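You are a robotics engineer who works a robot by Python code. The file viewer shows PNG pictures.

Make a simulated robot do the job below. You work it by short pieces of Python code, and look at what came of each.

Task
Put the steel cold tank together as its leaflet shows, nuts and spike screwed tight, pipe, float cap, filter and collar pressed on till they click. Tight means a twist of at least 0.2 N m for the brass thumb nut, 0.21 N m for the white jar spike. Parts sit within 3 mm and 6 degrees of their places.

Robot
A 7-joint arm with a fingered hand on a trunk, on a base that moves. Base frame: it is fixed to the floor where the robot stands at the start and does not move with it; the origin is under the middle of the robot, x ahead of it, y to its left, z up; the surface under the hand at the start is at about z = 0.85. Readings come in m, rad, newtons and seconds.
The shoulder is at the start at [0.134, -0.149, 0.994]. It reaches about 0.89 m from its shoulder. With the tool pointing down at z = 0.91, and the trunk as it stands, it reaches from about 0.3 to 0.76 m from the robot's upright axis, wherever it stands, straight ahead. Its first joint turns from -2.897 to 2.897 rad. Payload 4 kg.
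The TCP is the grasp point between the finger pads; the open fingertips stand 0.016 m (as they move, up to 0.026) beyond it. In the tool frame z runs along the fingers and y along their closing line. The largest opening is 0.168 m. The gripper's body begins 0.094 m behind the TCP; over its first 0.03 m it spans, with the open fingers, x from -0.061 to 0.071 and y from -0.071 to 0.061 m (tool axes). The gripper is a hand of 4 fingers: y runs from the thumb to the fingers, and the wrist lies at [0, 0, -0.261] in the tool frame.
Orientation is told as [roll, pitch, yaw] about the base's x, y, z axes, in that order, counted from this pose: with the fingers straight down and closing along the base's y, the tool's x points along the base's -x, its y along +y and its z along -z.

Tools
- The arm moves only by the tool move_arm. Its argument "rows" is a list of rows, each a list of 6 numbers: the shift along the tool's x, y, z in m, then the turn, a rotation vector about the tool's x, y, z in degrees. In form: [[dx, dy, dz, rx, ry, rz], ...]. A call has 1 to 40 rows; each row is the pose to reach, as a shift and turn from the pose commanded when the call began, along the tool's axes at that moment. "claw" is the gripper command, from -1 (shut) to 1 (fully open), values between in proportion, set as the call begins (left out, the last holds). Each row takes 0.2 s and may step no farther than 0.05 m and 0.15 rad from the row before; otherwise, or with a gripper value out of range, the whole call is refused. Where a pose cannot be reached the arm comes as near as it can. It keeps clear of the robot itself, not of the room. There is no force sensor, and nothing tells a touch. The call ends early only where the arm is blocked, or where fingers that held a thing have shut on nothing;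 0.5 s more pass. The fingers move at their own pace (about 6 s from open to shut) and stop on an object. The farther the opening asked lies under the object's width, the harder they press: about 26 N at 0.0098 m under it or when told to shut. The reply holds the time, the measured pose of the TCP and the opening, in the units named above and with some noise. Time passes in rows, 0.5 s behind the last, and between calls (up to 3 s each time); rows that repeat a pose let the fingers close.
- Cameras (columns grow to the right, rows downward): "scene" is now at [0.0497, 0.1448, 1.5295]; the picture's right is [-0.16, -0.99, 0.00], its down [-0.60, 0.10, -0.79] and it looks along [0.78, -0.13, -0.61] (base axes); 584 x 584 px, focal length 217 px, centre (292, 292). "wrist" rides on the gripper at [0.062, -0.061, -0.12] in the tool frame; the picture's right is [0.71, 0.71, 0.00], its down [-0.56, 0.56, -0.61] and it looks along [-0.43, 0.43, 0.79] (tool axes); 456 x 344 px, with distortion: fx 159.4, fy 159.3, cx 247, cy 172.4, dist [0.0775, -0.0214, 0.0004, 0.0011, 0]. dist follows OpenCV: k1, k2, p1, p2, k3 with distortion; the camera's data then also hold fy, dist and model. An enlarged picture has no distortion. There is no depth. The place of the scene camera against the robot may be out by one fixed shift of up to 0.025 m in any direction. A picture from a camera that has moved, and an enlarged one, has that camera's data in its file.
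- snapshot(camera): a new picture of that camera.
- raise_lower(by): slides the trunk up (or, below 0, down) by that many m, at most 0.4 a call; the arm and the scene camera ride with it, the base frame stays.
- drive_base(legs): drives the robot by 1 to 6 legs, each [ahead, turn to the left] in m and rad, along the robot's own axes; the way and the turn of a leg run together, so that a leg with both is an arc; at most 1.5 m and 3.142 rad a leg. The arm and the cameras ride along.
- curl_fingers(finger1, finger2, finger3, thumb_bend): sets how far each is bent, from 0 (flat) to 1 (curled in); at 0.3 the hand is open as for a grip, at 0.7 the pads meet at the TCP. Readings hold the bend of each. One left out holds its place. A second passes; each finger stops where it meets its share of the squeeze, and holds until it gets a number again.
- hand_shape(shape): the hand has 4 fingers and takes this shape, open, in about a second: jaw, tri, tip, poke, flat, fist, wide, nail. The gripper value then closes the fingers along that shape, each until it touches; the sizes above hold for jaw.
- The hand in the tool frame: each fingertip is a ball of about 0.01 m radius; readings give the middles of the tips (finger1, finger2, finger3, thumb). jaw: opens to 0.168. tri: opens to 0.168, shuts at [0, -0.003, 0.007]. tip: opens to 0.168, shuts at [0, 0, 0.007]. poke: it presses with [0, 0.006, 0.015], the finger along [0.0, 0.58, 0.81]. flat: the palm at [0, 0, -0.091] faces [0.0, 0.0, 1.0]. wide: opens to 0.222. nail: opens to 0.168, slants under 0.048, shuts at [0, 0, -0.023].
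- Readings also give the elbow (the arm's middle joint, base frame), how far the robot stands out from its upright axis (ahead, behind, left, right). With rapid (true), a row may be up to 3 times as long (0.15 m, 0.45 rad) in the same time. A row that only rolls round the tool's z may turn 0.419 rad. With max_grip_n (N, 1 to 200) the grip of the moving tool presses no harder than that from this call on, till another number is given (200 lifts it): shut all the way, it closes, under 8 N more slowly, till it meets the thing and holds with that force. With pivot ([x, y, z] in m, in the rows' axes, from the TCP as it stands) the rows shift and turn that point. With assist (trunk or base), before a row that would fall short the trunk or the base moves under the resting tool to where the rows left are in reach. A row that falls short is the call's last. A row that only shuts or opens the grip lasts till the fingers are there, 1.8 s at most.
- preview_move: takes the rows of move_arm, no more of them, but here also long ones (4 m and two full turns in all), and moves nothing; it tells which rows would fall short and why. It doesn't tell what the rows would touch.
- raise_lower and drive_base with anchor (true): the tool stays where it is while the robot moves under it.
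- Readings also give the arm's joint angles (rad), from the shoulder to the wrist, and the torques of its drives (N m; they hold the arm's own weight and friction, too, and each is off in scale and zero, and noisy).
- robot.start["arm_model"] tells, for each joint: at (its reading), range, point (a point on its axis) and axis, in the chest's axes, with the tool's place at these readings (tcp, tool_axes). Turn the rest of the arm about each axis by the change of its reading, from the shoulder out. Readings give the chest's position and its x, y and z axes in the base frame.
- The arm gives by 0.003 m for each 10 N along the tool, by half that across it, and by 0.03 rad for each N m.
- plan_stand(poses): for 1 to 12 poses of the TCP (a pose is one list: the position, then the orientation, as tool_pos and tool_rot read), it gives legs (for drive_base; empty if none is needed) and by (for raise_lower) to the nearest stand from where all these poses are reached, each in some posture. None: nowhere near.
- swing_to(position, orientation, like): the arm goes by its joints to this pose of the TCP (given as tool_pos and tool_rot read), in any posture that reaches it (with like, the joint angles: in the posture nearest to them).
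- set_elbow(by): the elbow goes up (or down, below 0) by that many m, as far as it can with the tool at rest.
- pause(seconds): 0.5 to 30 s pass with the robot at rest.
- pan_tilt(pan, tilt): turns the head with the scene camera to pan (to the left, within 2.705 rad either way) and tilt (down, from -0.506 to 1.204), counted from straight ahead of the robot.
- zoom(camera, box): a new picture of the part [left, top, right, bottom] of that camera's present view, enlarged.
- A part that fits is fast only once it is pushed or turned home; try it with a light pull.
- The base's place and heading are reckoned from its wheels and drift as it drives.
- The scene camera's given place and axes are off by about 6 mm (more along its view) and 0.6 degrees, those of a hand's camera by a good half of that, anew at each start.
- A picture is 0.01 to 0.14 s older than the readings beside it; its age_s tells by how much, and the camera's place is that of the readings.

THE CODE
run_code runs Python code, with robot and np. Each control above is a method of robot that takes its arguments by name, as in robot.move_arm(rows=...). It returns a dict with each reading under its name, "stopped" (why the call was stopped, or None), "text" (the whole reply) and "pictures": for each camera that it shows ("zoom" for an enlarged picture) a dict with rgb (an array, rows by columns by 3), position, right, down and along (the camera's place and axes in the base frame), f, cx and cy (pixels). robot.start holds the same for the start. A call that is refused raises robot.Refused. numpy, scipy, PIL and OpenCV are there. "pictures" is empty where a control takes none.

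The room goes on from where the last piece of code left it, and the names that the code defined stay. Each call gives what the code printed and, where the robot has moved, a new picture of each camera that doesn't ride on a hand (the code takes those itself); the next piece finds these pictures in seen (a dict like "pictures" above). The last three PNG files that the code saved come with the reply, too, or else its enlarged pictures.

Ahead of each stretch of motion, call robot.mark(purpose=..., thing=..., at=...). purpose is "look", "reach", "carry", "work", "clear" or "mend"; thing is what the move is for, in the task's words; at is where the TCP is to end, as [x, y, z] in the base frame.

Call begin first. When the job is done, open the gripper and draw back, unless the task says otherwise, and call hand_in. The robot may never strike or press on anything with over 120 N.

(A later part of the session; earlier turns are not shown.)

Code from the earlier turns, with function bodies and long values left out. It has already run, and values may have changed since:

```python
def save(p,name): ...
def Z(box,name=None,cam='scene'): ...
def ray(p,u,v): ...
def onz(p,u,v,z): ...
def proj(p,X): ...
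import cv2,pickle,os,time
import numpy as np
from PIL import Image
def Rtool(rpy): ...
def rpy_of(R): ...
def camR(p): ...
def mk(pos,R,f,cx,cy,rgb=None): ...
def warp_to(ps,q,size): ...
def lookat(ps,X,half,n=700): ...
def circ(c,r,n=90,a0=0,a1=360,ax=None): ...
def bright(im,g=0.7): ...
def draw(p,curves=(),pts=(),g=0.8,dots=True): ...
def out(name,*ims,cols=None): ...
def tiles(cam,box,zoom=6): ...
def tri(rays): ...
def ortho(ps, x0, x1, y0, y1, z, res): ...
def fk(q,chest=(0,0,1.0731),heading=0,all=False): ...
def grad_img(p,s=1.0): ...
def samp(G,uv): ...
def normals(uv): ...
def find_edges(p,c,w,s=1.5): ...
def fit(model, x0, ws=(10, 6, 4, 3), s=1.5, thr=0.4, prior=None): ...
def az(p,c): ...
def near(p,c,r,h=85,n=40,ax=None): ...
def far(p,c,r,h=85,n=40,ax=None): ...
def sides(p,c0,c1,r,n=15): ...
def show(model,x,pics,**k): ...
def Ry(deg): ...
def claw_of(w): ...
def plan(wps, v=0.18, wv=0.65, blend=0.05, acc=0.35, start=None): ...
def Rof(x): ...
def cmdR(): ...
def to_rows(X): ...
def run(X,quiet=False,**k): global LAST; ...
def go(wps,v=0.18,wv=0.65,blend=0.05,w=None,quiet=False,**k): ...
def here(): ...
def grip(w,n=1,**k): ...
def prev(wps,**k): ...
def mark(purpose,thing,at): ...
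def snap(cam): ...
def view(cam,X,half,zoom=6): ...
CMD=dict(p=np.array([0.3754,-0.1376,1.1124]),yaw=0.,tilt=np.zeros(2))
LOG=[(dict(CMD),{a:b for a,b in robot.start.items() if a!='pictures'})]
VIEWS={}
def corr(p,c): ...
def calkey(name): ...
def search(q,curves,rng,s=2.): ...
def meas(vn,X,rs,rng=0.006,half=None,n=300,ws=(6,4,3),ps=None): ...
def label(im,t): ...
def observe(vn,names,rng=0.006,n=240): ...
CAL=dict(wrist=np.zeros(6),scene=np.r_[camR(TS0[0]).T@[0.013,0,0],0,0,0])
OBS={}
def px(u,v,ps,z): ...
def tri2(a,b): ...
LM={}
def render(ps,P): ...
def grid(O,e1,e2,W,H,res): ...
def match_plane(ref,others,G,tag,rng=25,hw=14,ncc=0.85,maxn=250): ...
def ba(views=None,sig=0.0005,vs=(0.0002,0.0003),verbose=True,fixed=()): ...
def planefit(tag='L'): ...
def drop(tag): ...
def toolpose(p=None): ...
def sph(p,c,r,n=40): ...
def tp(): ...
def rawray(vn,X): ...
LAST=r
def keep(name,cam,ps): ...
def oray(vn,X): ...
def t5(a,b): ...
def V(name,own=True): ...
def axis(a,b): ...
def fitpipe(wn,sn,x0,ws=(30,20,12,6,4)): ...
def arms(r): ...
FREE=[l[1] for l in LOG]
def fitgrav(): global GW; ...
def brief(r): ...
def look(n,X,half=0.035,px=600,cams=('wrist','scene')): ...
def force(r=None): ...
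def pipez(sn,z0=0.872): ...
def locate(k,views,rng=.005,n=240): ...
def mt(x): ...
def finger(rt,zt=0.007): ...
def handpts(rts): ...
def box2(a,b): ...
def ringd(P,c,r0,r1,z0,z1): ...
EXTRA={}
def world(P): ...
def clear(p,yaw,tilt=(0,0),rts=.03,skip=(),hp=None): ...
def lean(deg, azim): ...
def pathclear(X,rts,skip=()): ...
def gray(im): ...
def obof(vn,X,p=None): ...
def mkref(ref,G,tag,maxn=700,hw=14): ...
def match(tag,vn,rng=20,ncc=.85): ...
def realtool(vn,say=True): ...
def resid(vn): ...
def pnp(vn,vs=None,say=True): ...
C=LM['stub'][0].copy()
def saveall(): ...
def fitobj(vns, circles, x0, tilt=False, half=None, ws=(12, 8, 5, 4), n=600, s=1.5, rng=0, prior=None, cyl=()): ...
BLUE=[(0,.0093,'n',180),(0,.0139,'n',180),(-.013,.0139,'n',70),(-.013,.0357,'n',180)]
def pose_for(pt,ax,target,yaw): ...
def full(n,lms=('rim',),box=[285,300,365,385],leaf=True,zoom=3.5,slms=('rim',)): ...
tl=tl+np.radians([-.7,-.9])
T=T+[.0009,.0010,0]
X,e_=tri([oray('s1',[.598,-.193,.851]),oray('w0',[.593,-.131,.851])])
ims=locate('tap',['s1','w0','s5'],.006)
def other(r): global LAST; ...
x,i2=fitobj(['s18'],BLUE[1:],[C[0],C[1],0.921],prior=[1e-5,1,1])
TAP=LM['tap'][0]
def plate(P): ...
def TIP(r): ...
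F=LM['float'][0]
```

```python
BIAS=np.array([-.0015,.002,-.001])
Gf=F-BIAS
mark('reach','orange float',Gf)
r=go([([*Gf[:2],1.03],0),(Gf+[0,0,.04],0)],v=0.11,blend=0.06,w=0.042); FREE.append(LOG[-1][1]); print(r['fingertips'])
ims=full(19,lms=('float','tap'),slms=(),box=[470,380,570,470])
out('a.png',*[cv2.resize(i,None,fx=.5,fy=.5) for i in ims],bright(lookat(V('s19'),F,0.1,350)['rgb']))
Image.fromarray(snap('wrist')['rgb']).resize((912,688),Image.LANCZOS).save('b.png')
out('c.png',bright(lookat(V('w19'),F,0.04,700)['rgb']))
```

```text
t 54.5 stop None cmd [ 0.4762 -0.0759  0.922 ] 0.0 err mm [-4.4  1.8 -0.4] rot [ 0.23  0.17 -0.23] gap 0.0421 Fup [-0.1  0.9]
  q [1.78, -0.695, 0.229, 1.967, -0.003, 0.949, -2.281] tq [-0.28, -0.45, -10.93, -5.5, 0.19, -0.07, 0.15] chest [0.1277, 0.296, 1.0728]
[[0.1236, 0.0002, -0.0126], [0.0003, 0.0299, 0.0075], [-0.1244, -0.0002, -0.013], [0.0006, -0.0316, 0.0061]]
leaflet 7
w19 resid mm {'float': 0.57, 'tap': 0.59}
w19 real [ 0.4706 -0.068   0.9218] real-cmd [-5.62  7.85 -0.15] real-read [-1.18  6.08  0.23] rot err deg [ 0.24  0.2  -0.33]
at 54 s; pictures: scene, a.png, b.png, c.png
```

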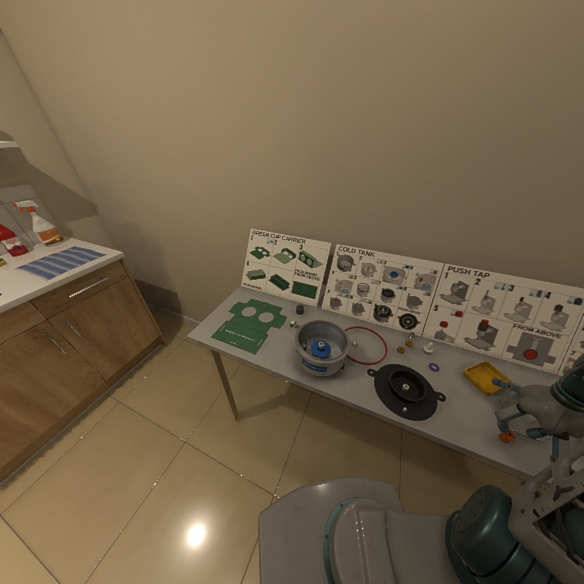

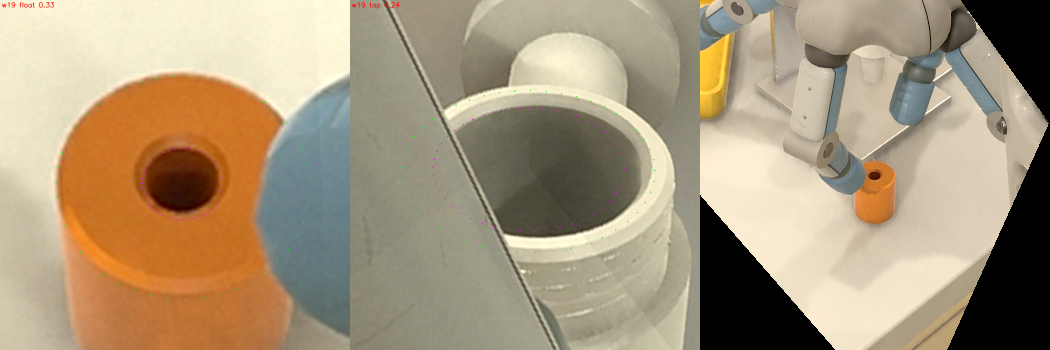

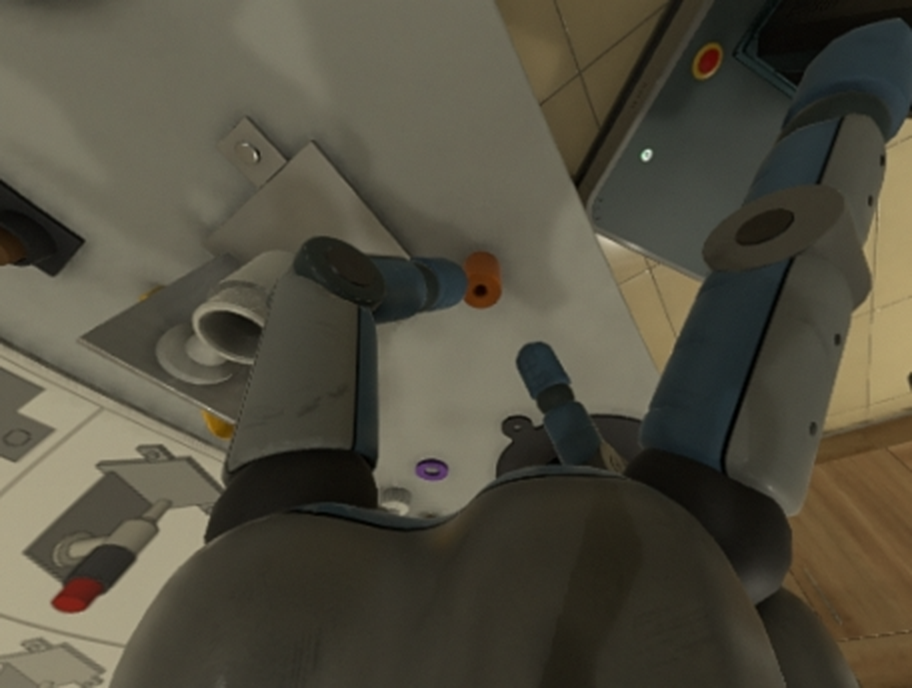

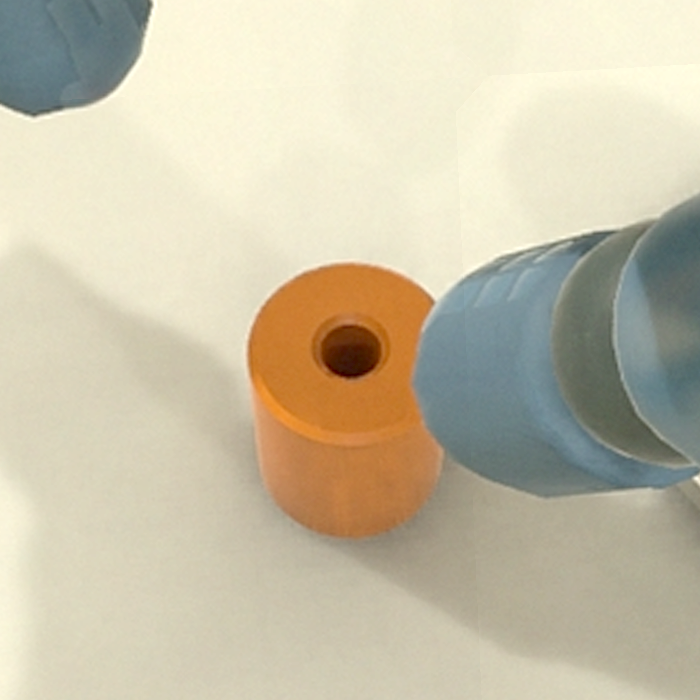

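```python
OBS.pop(('w19','tap')); LM['float']=(F,[.0110,.0044])
ims=observe('w19',['float','scr2','washer','earR'],.002,n=300); P,R=pnp('w19')
ims+=observe('s19',['float'],.002,n=300); pnp('s19')
q=lookat(V('w19'),F-[0,0,.012],0.022,600); q2=lookat(V('s1'),F-[0,0,.012],0.025,300)
def m(x):
    X,Y,r,rt,rc,rb,h=x; c=np.array([X,Y,F[2]]); dz=lambda d:c-[0,0,d]
    return [(q,circ(c,rt,60)),(q,circ(c,rc,40)),(q,circ(dz(.001),rb,40)),(q,near(q,dz(h),r,80)),(q2,near(q2,dz(h),r,80))]+[(q,s) for s in sides(q,dz(h),dz(.002),r)]
x,i=fit(m,[*F[:2],.0119,.011,.0044,.0034,.027],ws=(10,6,4)); print(x,i)
FLOAT=[(0,x[3],'n',180),(0,x[4],'n',180),(-x[6],x[2],'n',80)]; FCYL=[(-x[6],-.002,x[2])]
x1,_=fitobj(['w19'],FLOAT,F,cyl=FCYL); print('float-tool',x1-P)
qs=lookat(V('s19'),F+[0,0,.02],0.05,600)
out('a.png',*ims); out('b.png',*show(m,x,[q,q2]),draw(qs,[sph(qs,P+R@np.array(LAST['fingertips'][i]),.0095) for i in(1,3)]))
```

```text
w19 resid mm {'float': 0.27, 'scr2': 0.37, 'washer': 0.44, 'earR': 0.09}
w19 real [ 0.4705 -0.0681  0.9216] real-cmd [-5.77  7.75 -0.4 ] real-read [-1.34  5.98 -0.02] rot err deg [ 0.26  0.14 -0.31]
s19 resid mm {'float': 0.05}
[ 0.4749 -0.0739  0.012   0.0109  0.0045  0.0035  0.028 ] {'inl': 0.53, 'med': 0.49}
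['w19'] fit [ 0.4748 -0.074   0.8812] tilt [] {'inl': 0.52, 'med': 0.54}
float-tool [ 0.0043 -0.0058 -0.0403]
at 54 s; pictures: a.png, b.png
```

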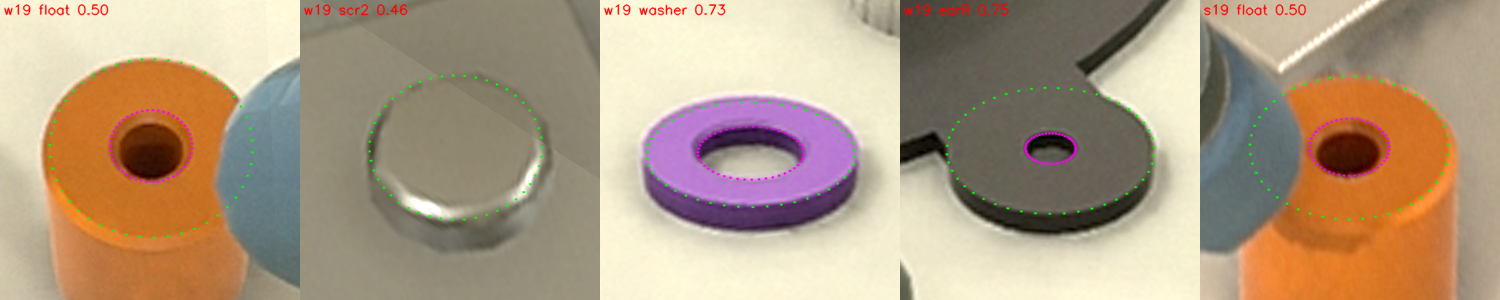

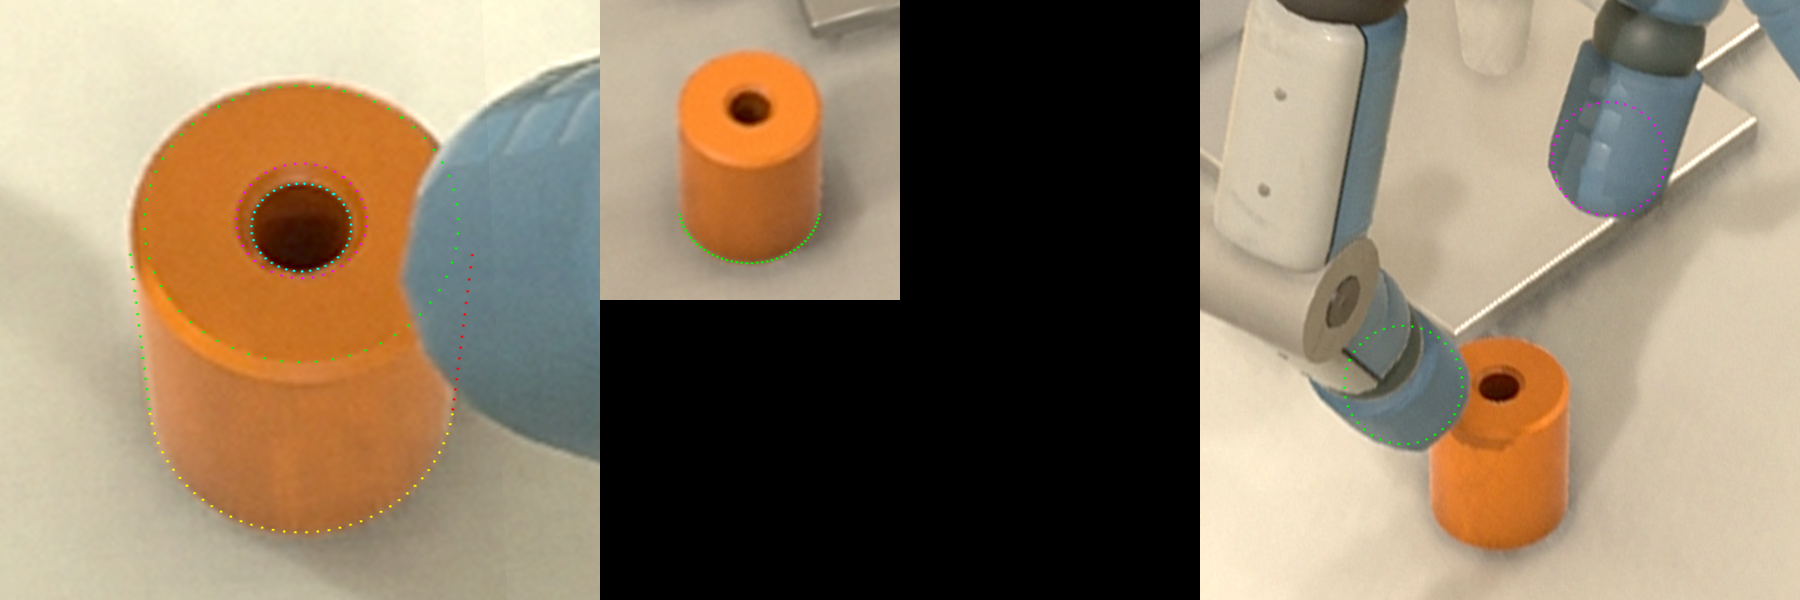

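```python
CEN=np.array([.0007,-.0007,0])
CMD['p']=CMD['p']+[-.0038,.0015,-.0003]; CMD['yaw']-=.3; CMD['tilt']=np.radians([.2,.12])
BIAS=P-CMD['p']; print(BIAS)
Z2=np.zeros(2)
Gf=x1-Ry(0)@CEN+[0,0,-.002]-BIAS
mark('reach','orange float',Gf)
r=go([(Gf+[0,0,.022],0,Z2),(Gf,0,Z2)],v=0.045,blend=0.012,w=0.034)
def rel(n,circles,X,cyl=(),tilt=False,half=.03,rng=.004,scene=True,**k):
    w='w%s'%n; P0,_=toolpose(); d=CMD['p']+BIAS-P0
    keep(w,'wrist',view('wrist',np.array(X[:3])-d,half,3.5)); CAL[('view',w)]=np.r_[camR(VIEWS[w]['ps'][0]).T@d,0,0,0]
    x,ims=fitobj([w],circles,X,tilt=tilt,cyl=cyl,rng=rng,half=half,**k); P,R=realtool(w,False)
    pt=R.T@(x[:3]-P); ax=R.T@(axis(*x[3:]) if tilt else np.array([0,0,1.])); print('in tool mm',np.round(pt*1e3,2),'axis deg',np.round(np.degrees(ax[:2]),2),'world off',np.round((x[:3]-P-R@CEN)*1e3,2))
    if scene: ims+=look(n,X[:3],half*1.3,cams=('scene',))
    return pt,ax,x,ims
pt,ax,x,ims=rel(20,FLOAT,F,FCYL); out('a.png',*ims); print(r['fingertips'])
```

```text
[-0.002   0.0063 -0.0001]
t 56.1 stop None cmd [ 0.4774 -0.0795  0.8793] 0.0 err mm [-0.3 -1.4 -1.6] rot [-0.23  0.11  0.23] gap 0.0331 Fup [1.8 0.5]
  q [1.772, -0.686, 0.337, 1.99, 0.005, 0.812, -2.297] tq [0.36, -0.08, -11.24, -5.16, 0.17, -0.03, 0.1] chest [0.1276, 0.296, 1.0728]
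['w20'] fit [ 0.4741 -0.073   0.8822] tilt [] {'inl': 0.68, 'med': 0.5}
in tool mm [ 1.41  0.22 -2.96] axis deg [-0.01 -0.35] world off [-0.71  0.93  2.95]
[[0.1236, 0.0002, -0.0126], [-0.0003, 0.0267, 0.0076], [-0.1244, -0.0002, -0.013], [-0.0001, -0.0261, 0.0071]]
at 56 s; pictures: scene, a.png
```

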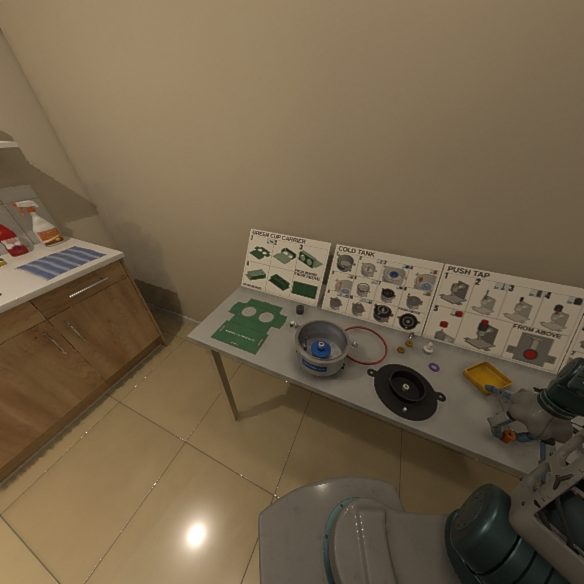

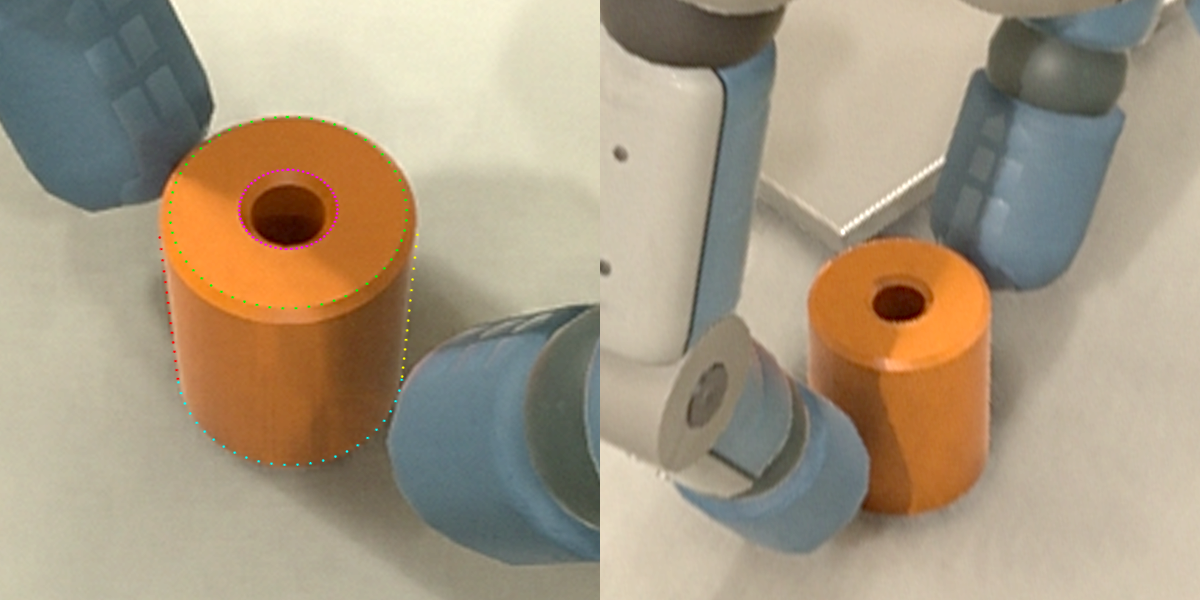

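```python
r=grip(0.0,max_grip_n=10)
pt,ax,x,ims=rel(21,FLOAT,F,FCYL,tilt=True); out('a.png',*ims)
ROD=LM['rod'][0]; print(ROD)
for yaw in(60,66,72,78,84,90): print(yaw,[clear([*ROD[:2],z],yaw,rts=[(.124,-.013),rt,(.124,-.013),rt]) for z,rt in((.955,.026),(.945,.02))])
```

```text
t 57.6 stop None cmd [ 0.4774 -0.0795  0.8793] 0.0 err mm [-0.5 -1.3 -1.8] rot [-0.23  0.11  0.23] gap 0.0195 Fup [ 0.9 -0.4]
  q [1.772, -0.686, 0.337, 1.991, 0.005, 0.812, -2.297] tq [0.01, 0.03, -11.58, -5.36, 0.11, 0.01, 0.1] chest [0.1276, 0.296, 1.0728]
  tips [[0.1117, 0.0003, -0.0032], [-0.0003, 0.0186, 0.0057], [-0.113, -0.0002, -0.0043], [0.0009, -0.0182, 0.0057]] [0.16, 0.66, 0.15, 0.65]
['w21'] fit [ 0.4742 -0.0734  0.8836] tilt [-0.    0.95] {'inl': 0.66, 'med': 0.4}
in tool mm [ 1.3  -0.19 -4.33] axis deg [-0.01  0.6 ] world off [-0.6   0.53  4.32]
[0.6453 0.4998 0.9422]
60 [(-3.3, 'wall', 'dist1'), (-4.8, 'wall', 'dist1')]
66 [(-1.2, 'wall', 'dist1'), (-2.1, 'wall', 'dist1')]
72 [(1.4, 'wall', 'dist1'), (0.8, 'wall', 'dist1')]
78 [(4.0, 'wall', 'dist3'), (3.6, 'wall', 'dist3')]
84 [(1.2, 'wall', 'dist3'), (0.6, 'wall', 'dist3')]
90 [(-1.4, 'wall', 'dist3'), (-2.3, 'wall', 'dist3')]
at 58 s; pictures: scene, a.png
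```

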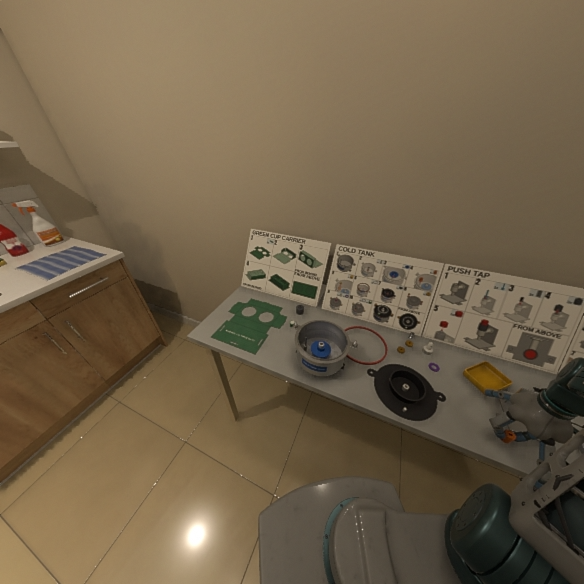

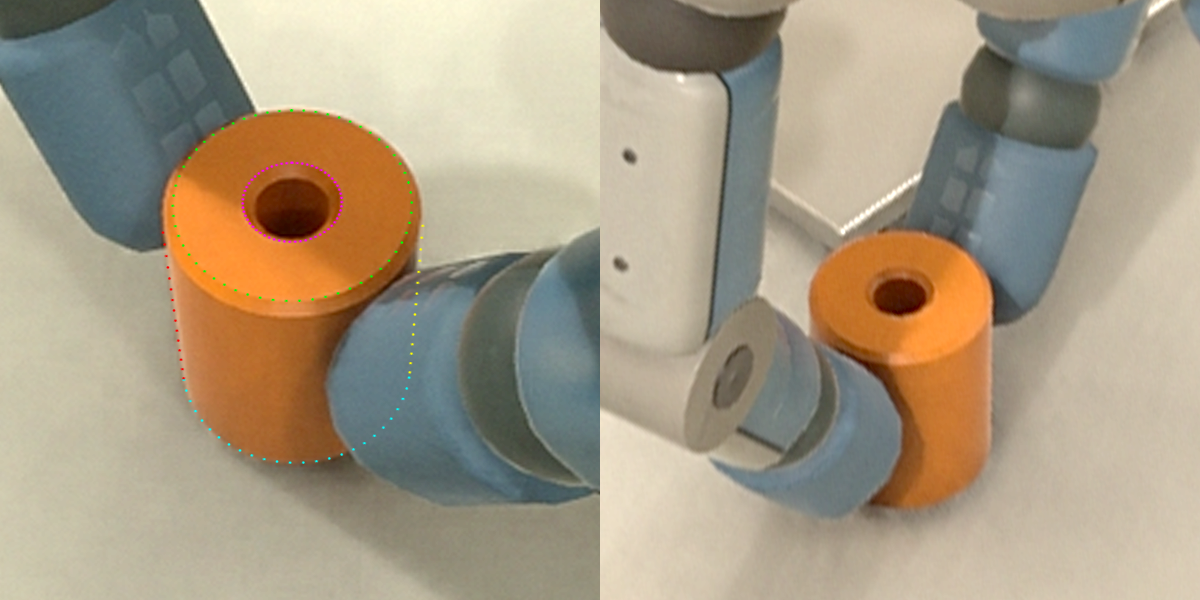

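```python
BIAS=np.array([-.0005,.002,-.0005]); YR=77.7
T,tl=pose_for(pt,ax,[ROD[0],ROD[1],ROD[2]+.028+.026],YR); T=T-BIAS; print(T,np.degrees(tl))
mark('carry','orange float',T-[0,0,.036])
r=go([([*CMD['p'][:2],1.035],0,Z2),([*T[:2],1.045],YR,tl),(T,YR,tl)],v=0.17,blend=0.06); FREE.append(LOG[-1][1]); print(r['fingertips'])
LM['pipe']=(np.array([C[0],C[1],0.9331]),[.006])
ims=full(22,lms=('rim','pipe'),slms=('rim',))
out('a.png',*[cv2.resize(i,None,fx=.7,fy=.7) for i in ims])
x,i2=fitobj(['w22','s22'],FLOAT,[ROD[0],ROD[1],ROD[2]+.054],tilt=True,rng=.005,cyl=FCYL,half=.04); print('bottom off',x[:3]-.028*axis(*x[3:])-ROD)
out('b.png',*i2)
out('c.png',bright(ortho(V('w22'),0.55,0.95,0.15,0.75,0.851,0.0006)))
```

```text
[0.6458 0.4991 0.9924] [0.1369 0.5874]
t 63.2 stop None cmd [0.6458 0.4991 0.9924] 77.7 err mm [ 0.   0.2 -1.6] rot [ 0.52  0.29 77.86] gap 0.0193 Fup [-1.   0.8]
  q [0.815, -1.129, 0.339, 1.559, -0.009, 1.251, -2.241] tq [0.58, -0.42, -13.0, -6.18, 0.17, -0.05, 0.16] chest [0.1276, 0.2962, 1.073]
[[0.0988, 0.0006, 0.0048], [-0.0003, 0.0186, 0.0057], [-0.0981, -0.0007, 0.0039], [0.0009, -0.0182, 0.0057]]
leaflet 0
w22 resid mm {'rim': 0.08, 'pipe': 0.1}
w22 real [0.6436 0.501  0.9897] real-cmd [-2.15  1.86 -2.64] real-read [-2.15  1.66 -1.09] rot err deg [-0.42 -0.09  0.07]
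s22 resid mm {'rim': 0.01}
['w22', 's22'] fit [0.6435 0.4998 0.9937] tilt [0.18 0.13] {'inl': 0.52, 'med': 0.49}
bottom off [-0.0019 -0.0001  0.0235]
at 63 s; pictures: scene, a.png, b.png, c.png
```

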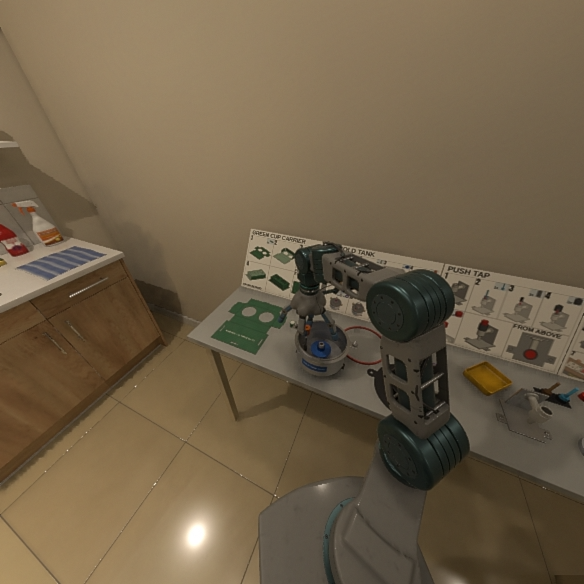

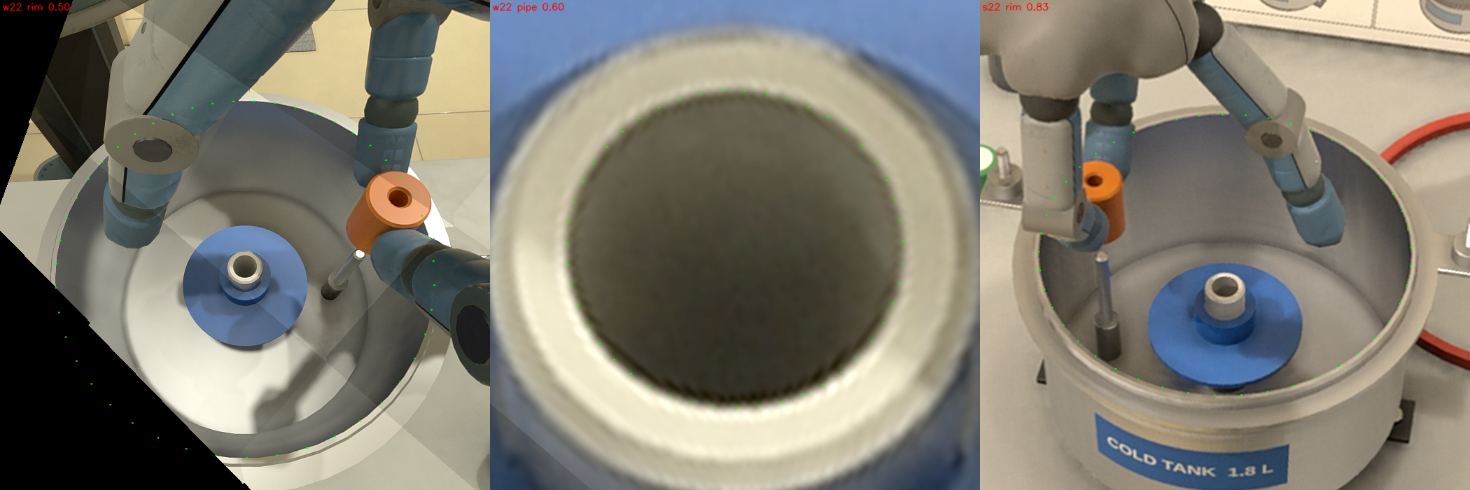

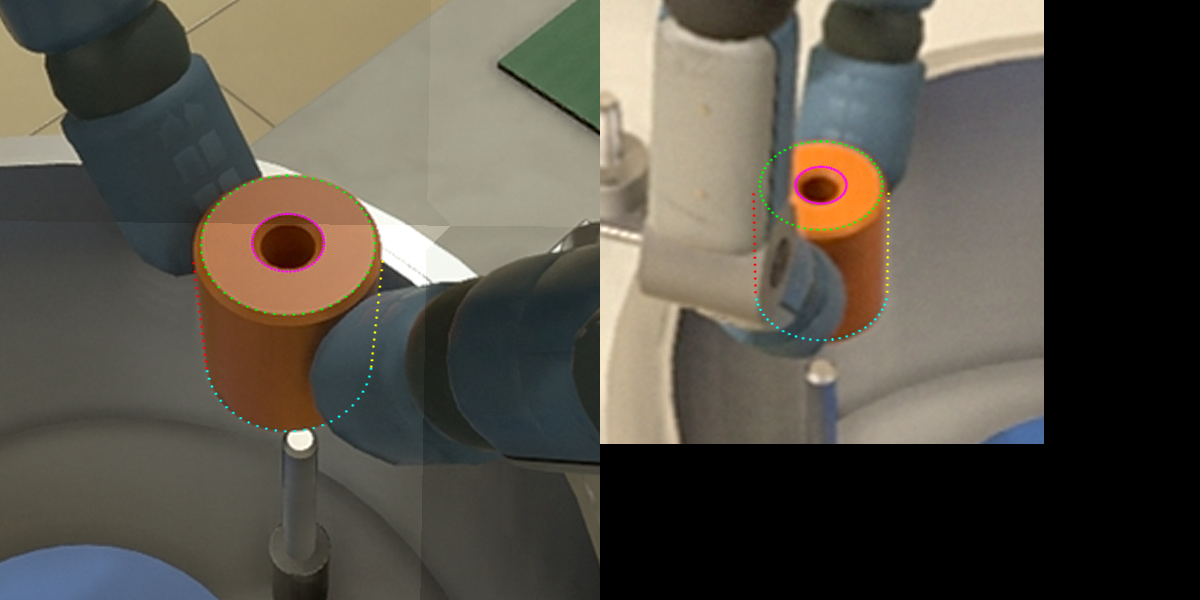

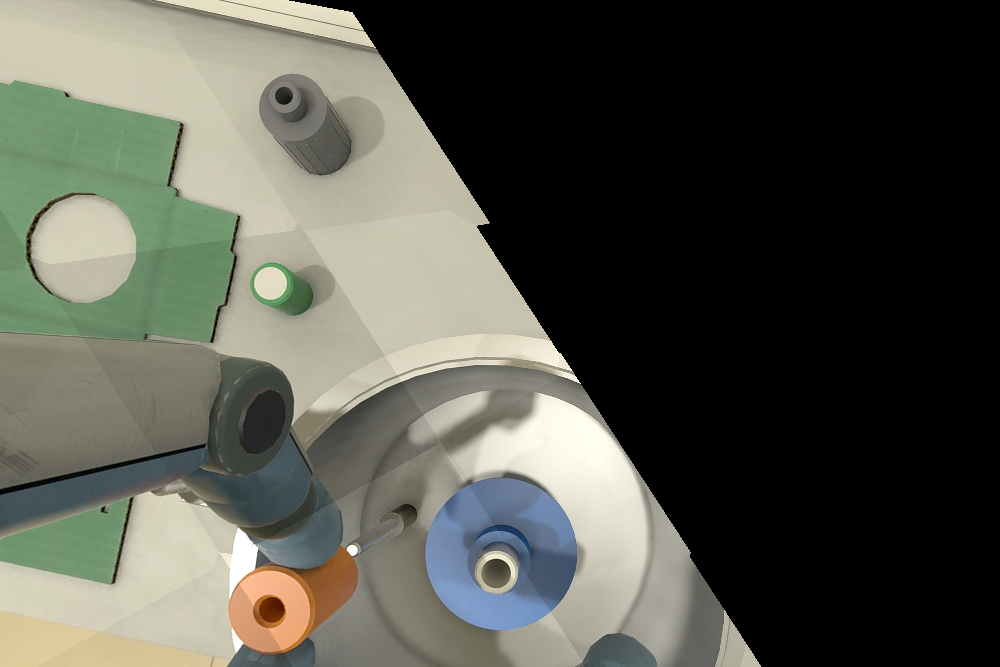

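```python
RODM=[(0,.0021,'n',180),(-.0467,.0059,'n',130),(-.071,.0059,'n',70)]; RCYL=[(-.04,-.003,.003),(-.07,-.047,.0059)]
xr_,i2=fitobj(['w22','s22'],RODM,ROD,cyl=RCYL,half=.035,ws=(6,4,3)); print(xr_-ROD)
out('a.png',*i2)
out('b.png',*[bright(ortho(V(v),0.48,0.78,-0.36,0.0,0.851,0.0007)) for v in('w19','w1','w0','s1','s5','w2')],cols=3)
for r1 in(.098,.09,.08): print(r1,[clear([*ROD[:2],z],YR,rts=[r1,rt,r1,rt]) for z,rt in((.955,.026),(.945,.02))])
```

```text
['w22', 's22'] fit [0.6452 0.4998 0.9421] tilt [] {'inl': 0.47, 'med': 0.87}
[-0.      0.0001 -0.0001]
0.098 [(4.1, 'wall', 'dist1'), (3.7, 'wall', 'dist1')]
0.09 [(4.1, 'wall', 'dist1'), (3.7, 'wall', 'dist1')]
0.08 [(4.1, 'wall', 'dist1'), (3.7, 'wall', 'dist1')]
at 63 s; pictures: a.png, b.png
```

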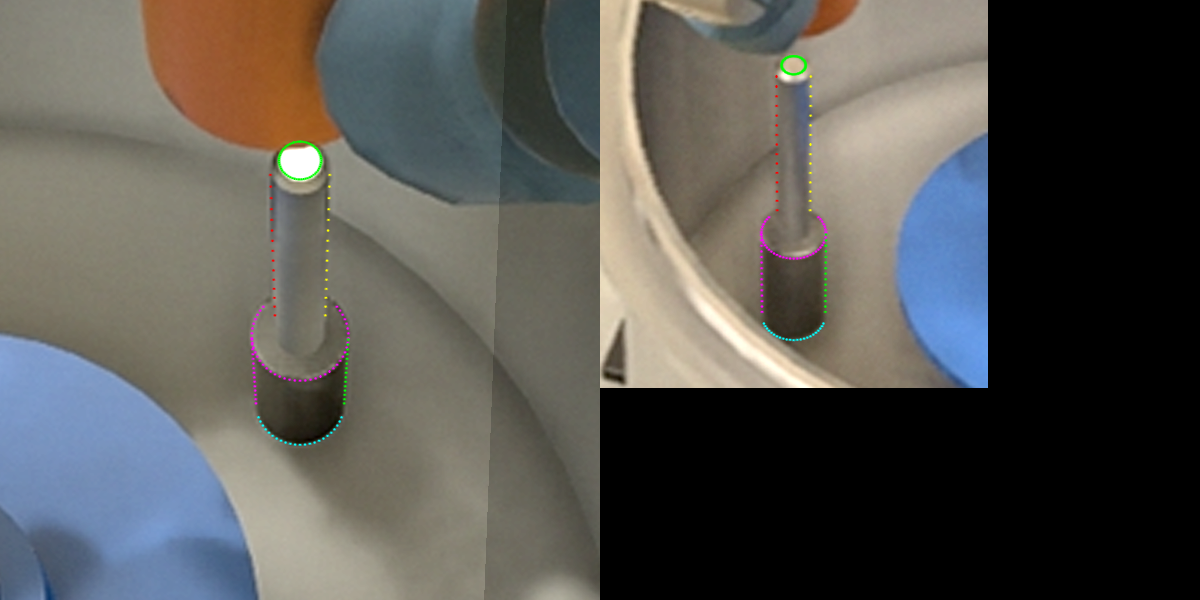

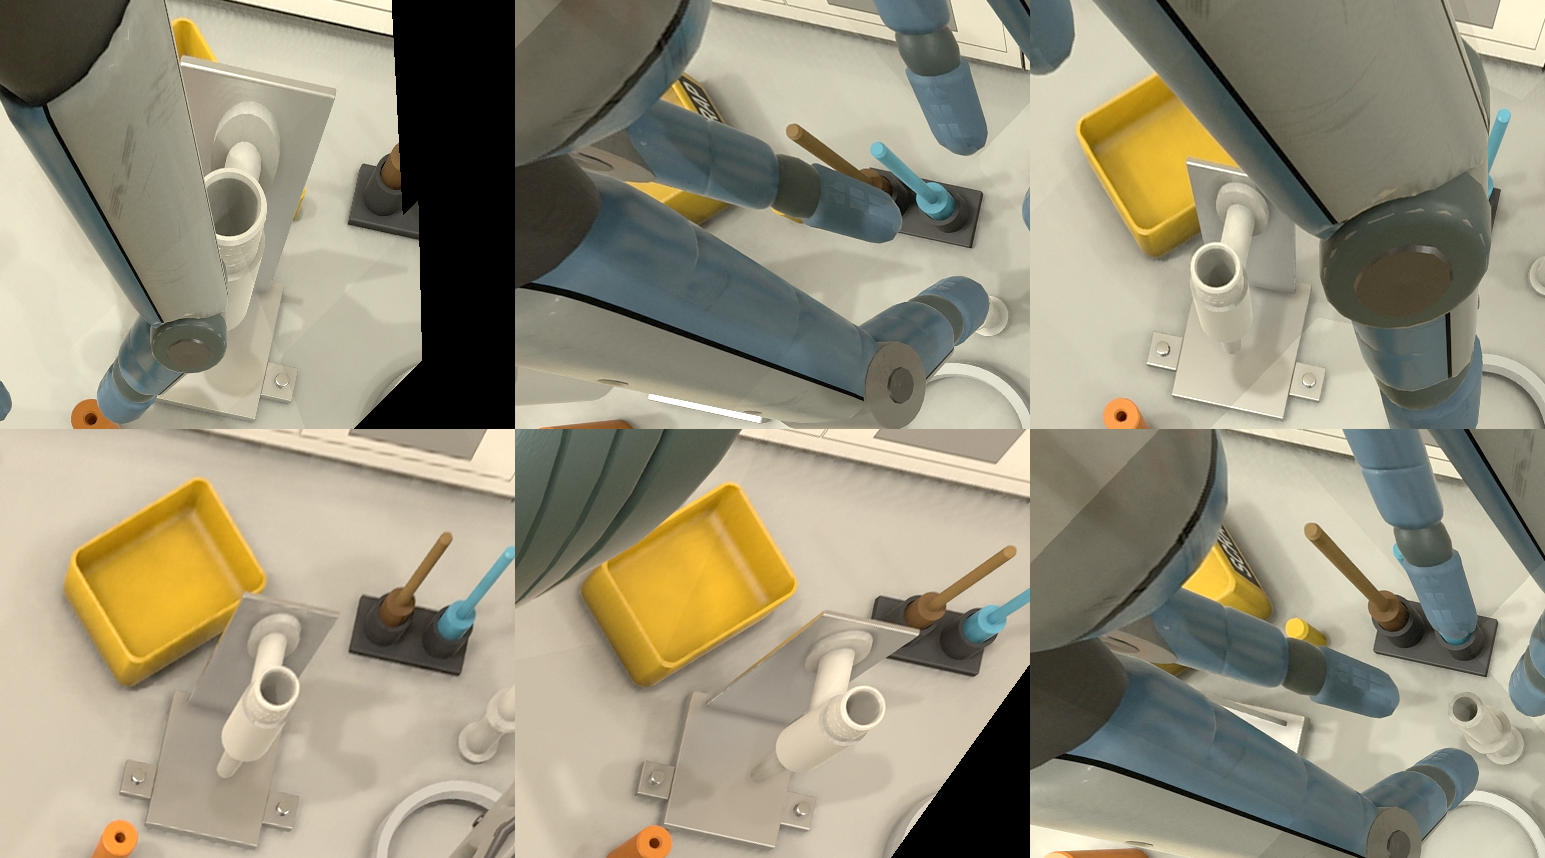

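```python
T=T+[.0017,0,0]
mark('carry','orange float',T-[0,0,.037])
r=go([(T-[0,0,.012],YR,tl),(T-[0,0,.037],YR,tl)],v=0.025,blend=.008); print(r['fingertips'])
ims=look(23,ROD+[0,0,.005],0.04); out('a.png',*ims)
x,i2=fitobj(['s23'],FLOAT,ROD+[0,0,.015],prior=[1e-5,1,1])
```

```text
t 65.1 stop None cmd [0.6475 0.4991 0.9554] 77.7 err mm [-0.9  0.6 -1.8] rot [ 0.4   0.29 77.86] gap 0.0193 Fup [-0.6  0.4]
  q [0.831, -1.141, 0.387, 1.616, -0.009, 1.147, -2.246] tq [0.8, 0.18, -13.27, -6.12, 0.17, -0.05, 0.12] chest [0.1276, 0.2962, 1.073]
[[0.0988, 0.0006, 0.0048], [-0.0003, 0.0186, 0.0057], [-0.0981, -0.0007, 0.0039], [0.0009, -0.0182, 0.0057]]
['s23'] fit [0.6453 0.5    0.9575] tilt [] {'inl': 0.23, 'med': 1.5}
at 65 s; pictures: scene, a.png
```

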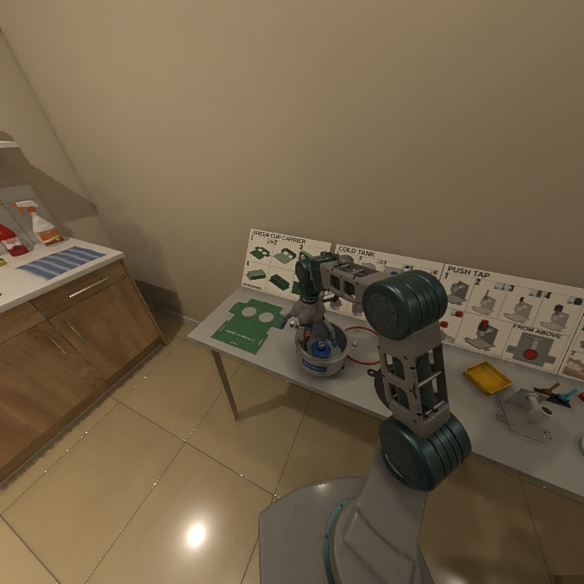

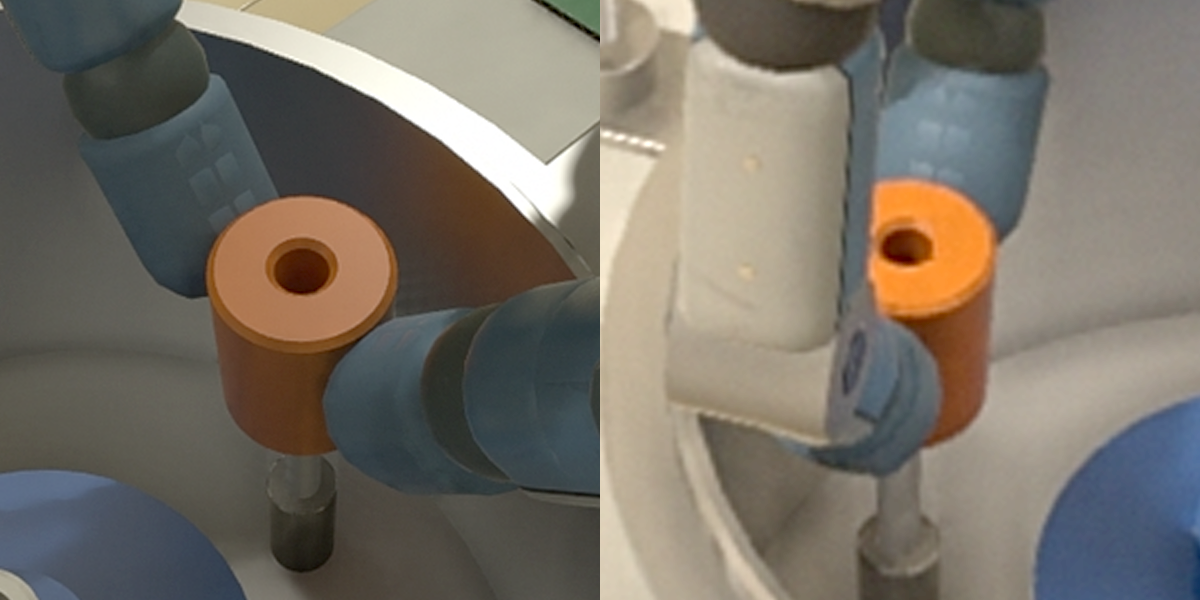

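```python
mark('clear','orange float',T)
r=grip(0.030)
ims=look(24,ROD-[0,0,.02],0.04,px=500)
FLOAT2=[FLOAT[0],FLOAT[2]]
x,i2=fitobj(['s24'],FLOAT2,ROD-[0,0,.0187],prior=[1e-5,1,1],cyl=FCYL)
out('a.png',*ims,*i2)
o,d=oray('w2',[.78-.0007*(628-429),-.0007*(1298-1030),.851]); Cp=o+d*(0.867-o[2])/d[2]; print(Cp)
qs=[lookat(V(v),Cp-[0,0,.007],0.018,400) for v in('w2','w3','w1','w19')]
out('b.png',*[bright(q['rgb']) for q in qs])
g=lambda v,u,w,c,r_:oray(v,[.78-.0007*(w-429*r_),-.0007*(u-515*c),.851])
PA=tri([g('w19',183,59,0,0),g('w0',1188,159,2,0),g('s1',245,595,0,1),g('s5',824,612,1,1)]); PB=tri([g('w19',336,90,0,0),g('s1',339,613,0,1),g('s5',921,630,1,1)]); print(PA,PB)
BR=tri([g('w1',794,131,1,0),g('s1',447,537,0,1),g('s5',1011,550,1,1),g('w2',1311,530,2,1)]); print(BR)
print(tri([g('s1',262,579,0,1),g('s5',795,586,1,1),g('w19',215,58,0,0)][:2]), tri([g('s1',198,481,0,1),g('s5',734,485,1,1),g('w19',184,20,0,0)]))
```

```text
t 66.4 stop None cmd [0.6475 0.4991 0.9554] 77.7 err mm [-0.5  0.2 -1.7] rot [ 0.4   0.17 77.86] gap 0.0297 Fup [-0.2  0.2]
  q [0.831, -1.141, 0.387, 1.616, -0.007, 1.145, -2.246] tq [-0.03, -0.06, -13.1, -6.19, 0.09, 0.01, 0.13] chest [0.1276, 0.2961, 1.073]
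  tips [[0.1184, -0.0001, -0.0079], [0.0003, 0.0246, 0.0061], [-0.1194, -0.0006, -0.0095], [-0.0002, -0.0243, 0.0072]] [0.1, 0.63, 0.08, 0.63]
['s24'] fit [0.6453 0.4992 0.9259] tilt [] {'inl': 0.21, 'med': 1.11}
[ 0.6295 -0.2041  0.867 ]
(array([ 0.5846, -0.1291,  0.9398]), [0.00019115108344216553, 0.00042937932094598607, 0.000469778354049121, 0.00027870961452315126]) (array([ 0.5725, -0.1862,  0.9406]), [0.0003104097745955301, 0.0002051291756211223, 0.0004713709943923617])
(array([ 0.6378, -0.2653,  0.9203]), [0.0004086196632837449, 0.0001996982035955101, 0.00037298159980203474, 0.0003732230449295328])
(array([ 0.6482, -0.169 ,  0.8797]), [0.0004753328301228964, 0.0004753328301229712]) (array([ 0.7168, -0.1286,  0.8775]), [0.001185505429923201, 0.0008253690320919501, 0.0005440926344616453])
at 66 s; pictures: scene, a.png, b.png
```

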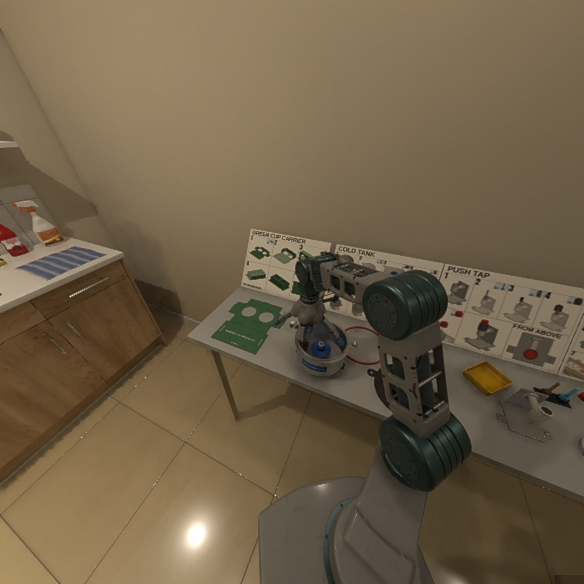

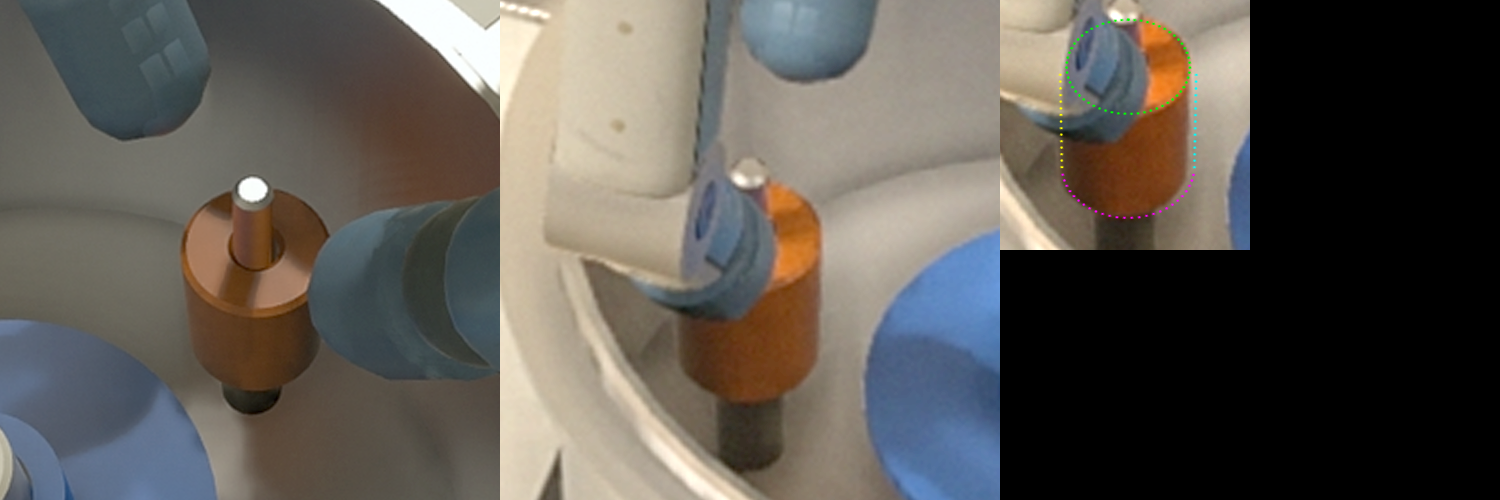

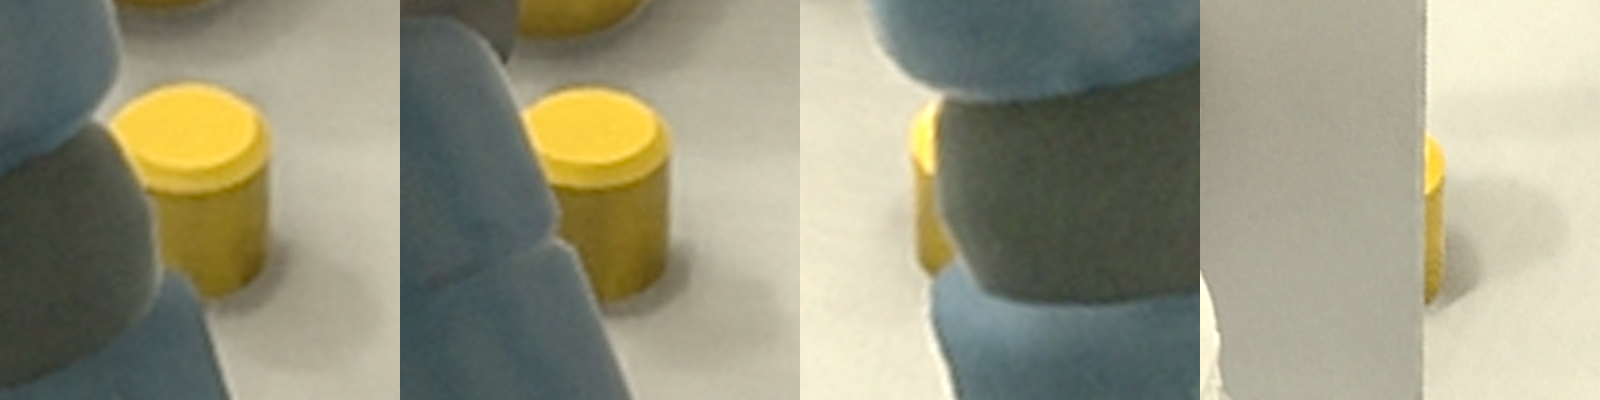

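```python
qs=[lookat(V(v),Cp-[0,0,.007],0.018,400) for v in('w2','w3','w1','w19')]
def m(x):
    X,Y,Zt,r,rt,h=x; c=np.array([X,Y,Zt]); dz=lambda d:c-[0,0,d]; L=[]
    for q in qs[:2]: L+=[(q,circ(c,rt,60)),(q,near(q,dz(h),r,80))]
    for q in qs: L+=[(q,s) for s in sides(q,dz(h),dz(.002),r)]
    return L
x,i=fit(m,[0.6292,-0.2012,0.8655,.0072,.006,.014],ws=(8,6,4)); print(x,i); out('a.png',*show(m,x,qs)); Cp=x[:3].copy()
def seg(P,A,B,r,zt):
    A,B=np.array(A[:2]),np.array(B[:2]); t=np.clip((P[:,:2]-A)@(B-A)/((B-A)@(B-A)),0,1)
    return box2(np.linalg.norm(P[:,:2]-A-t[:,None]*(B-A),axis=1)-r,P[:,2]-zt)
EXTRA['plate']=lambda P:seg(P,PA[0],PB[0],.002,.941)
EXTRA['brown']=lambda P:np.minimum(ringd(P,BR[0],-1,.004,.85,.921),ringd(P,BR[0],-1,.013,.85,.878))
EXTRA['teal']=lambda P:np.minimum(ringd(P,LM['teal'][0],-1,.004,.85,.921),ringd(P,LM['teal'][0],-1,.013,.85,.878))
EXTRA['tray']=lambda P:np.minimum(seg(P,[.648,-.170],[.717,-.129],.003,.88),seg(P,[.648,-.170],[.595,-.08],.003,.88))
for yaw in range(-60,70,10):
    print(yaw,min(clear(Cp+[0,0,dz],yaw,rts=[r1,.021,r1,.021]) for dz in(.006,.02,.04) for r1 in((.124,-.013),.096)))
```

```text
[ 0.6297 -0.2006  0.8657  0.0071  0.006   0.0146] {'inl': 0.22, 'med': 1.13}
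-60 (-10.0, 'plate', 'prox0')
-50 (-12.0, 'plate', 'prox0')
-40 (-13.4, 'plate', 'prox0')
-30 (-19.5, 'tap', 'dist0')
-20 (-12.1, 'plate', 'prox0')
-10 (-8.8, 'plate', 'prox0')
0 (-1.2, 'brown', 'prox3')
10 (-2.9, 'brown', 'prox3')
20 (-1.1, 'brown', 'knuckle3')
30 (4.9, 'tray', 'dist2')
40 (-11.0, 'tray', 'dist2')
50 (-2.2, 'plate', 'knuckle1')
60 (-4.8, 'plate', 'prox1')
at 66 s; pictures: a.png
```

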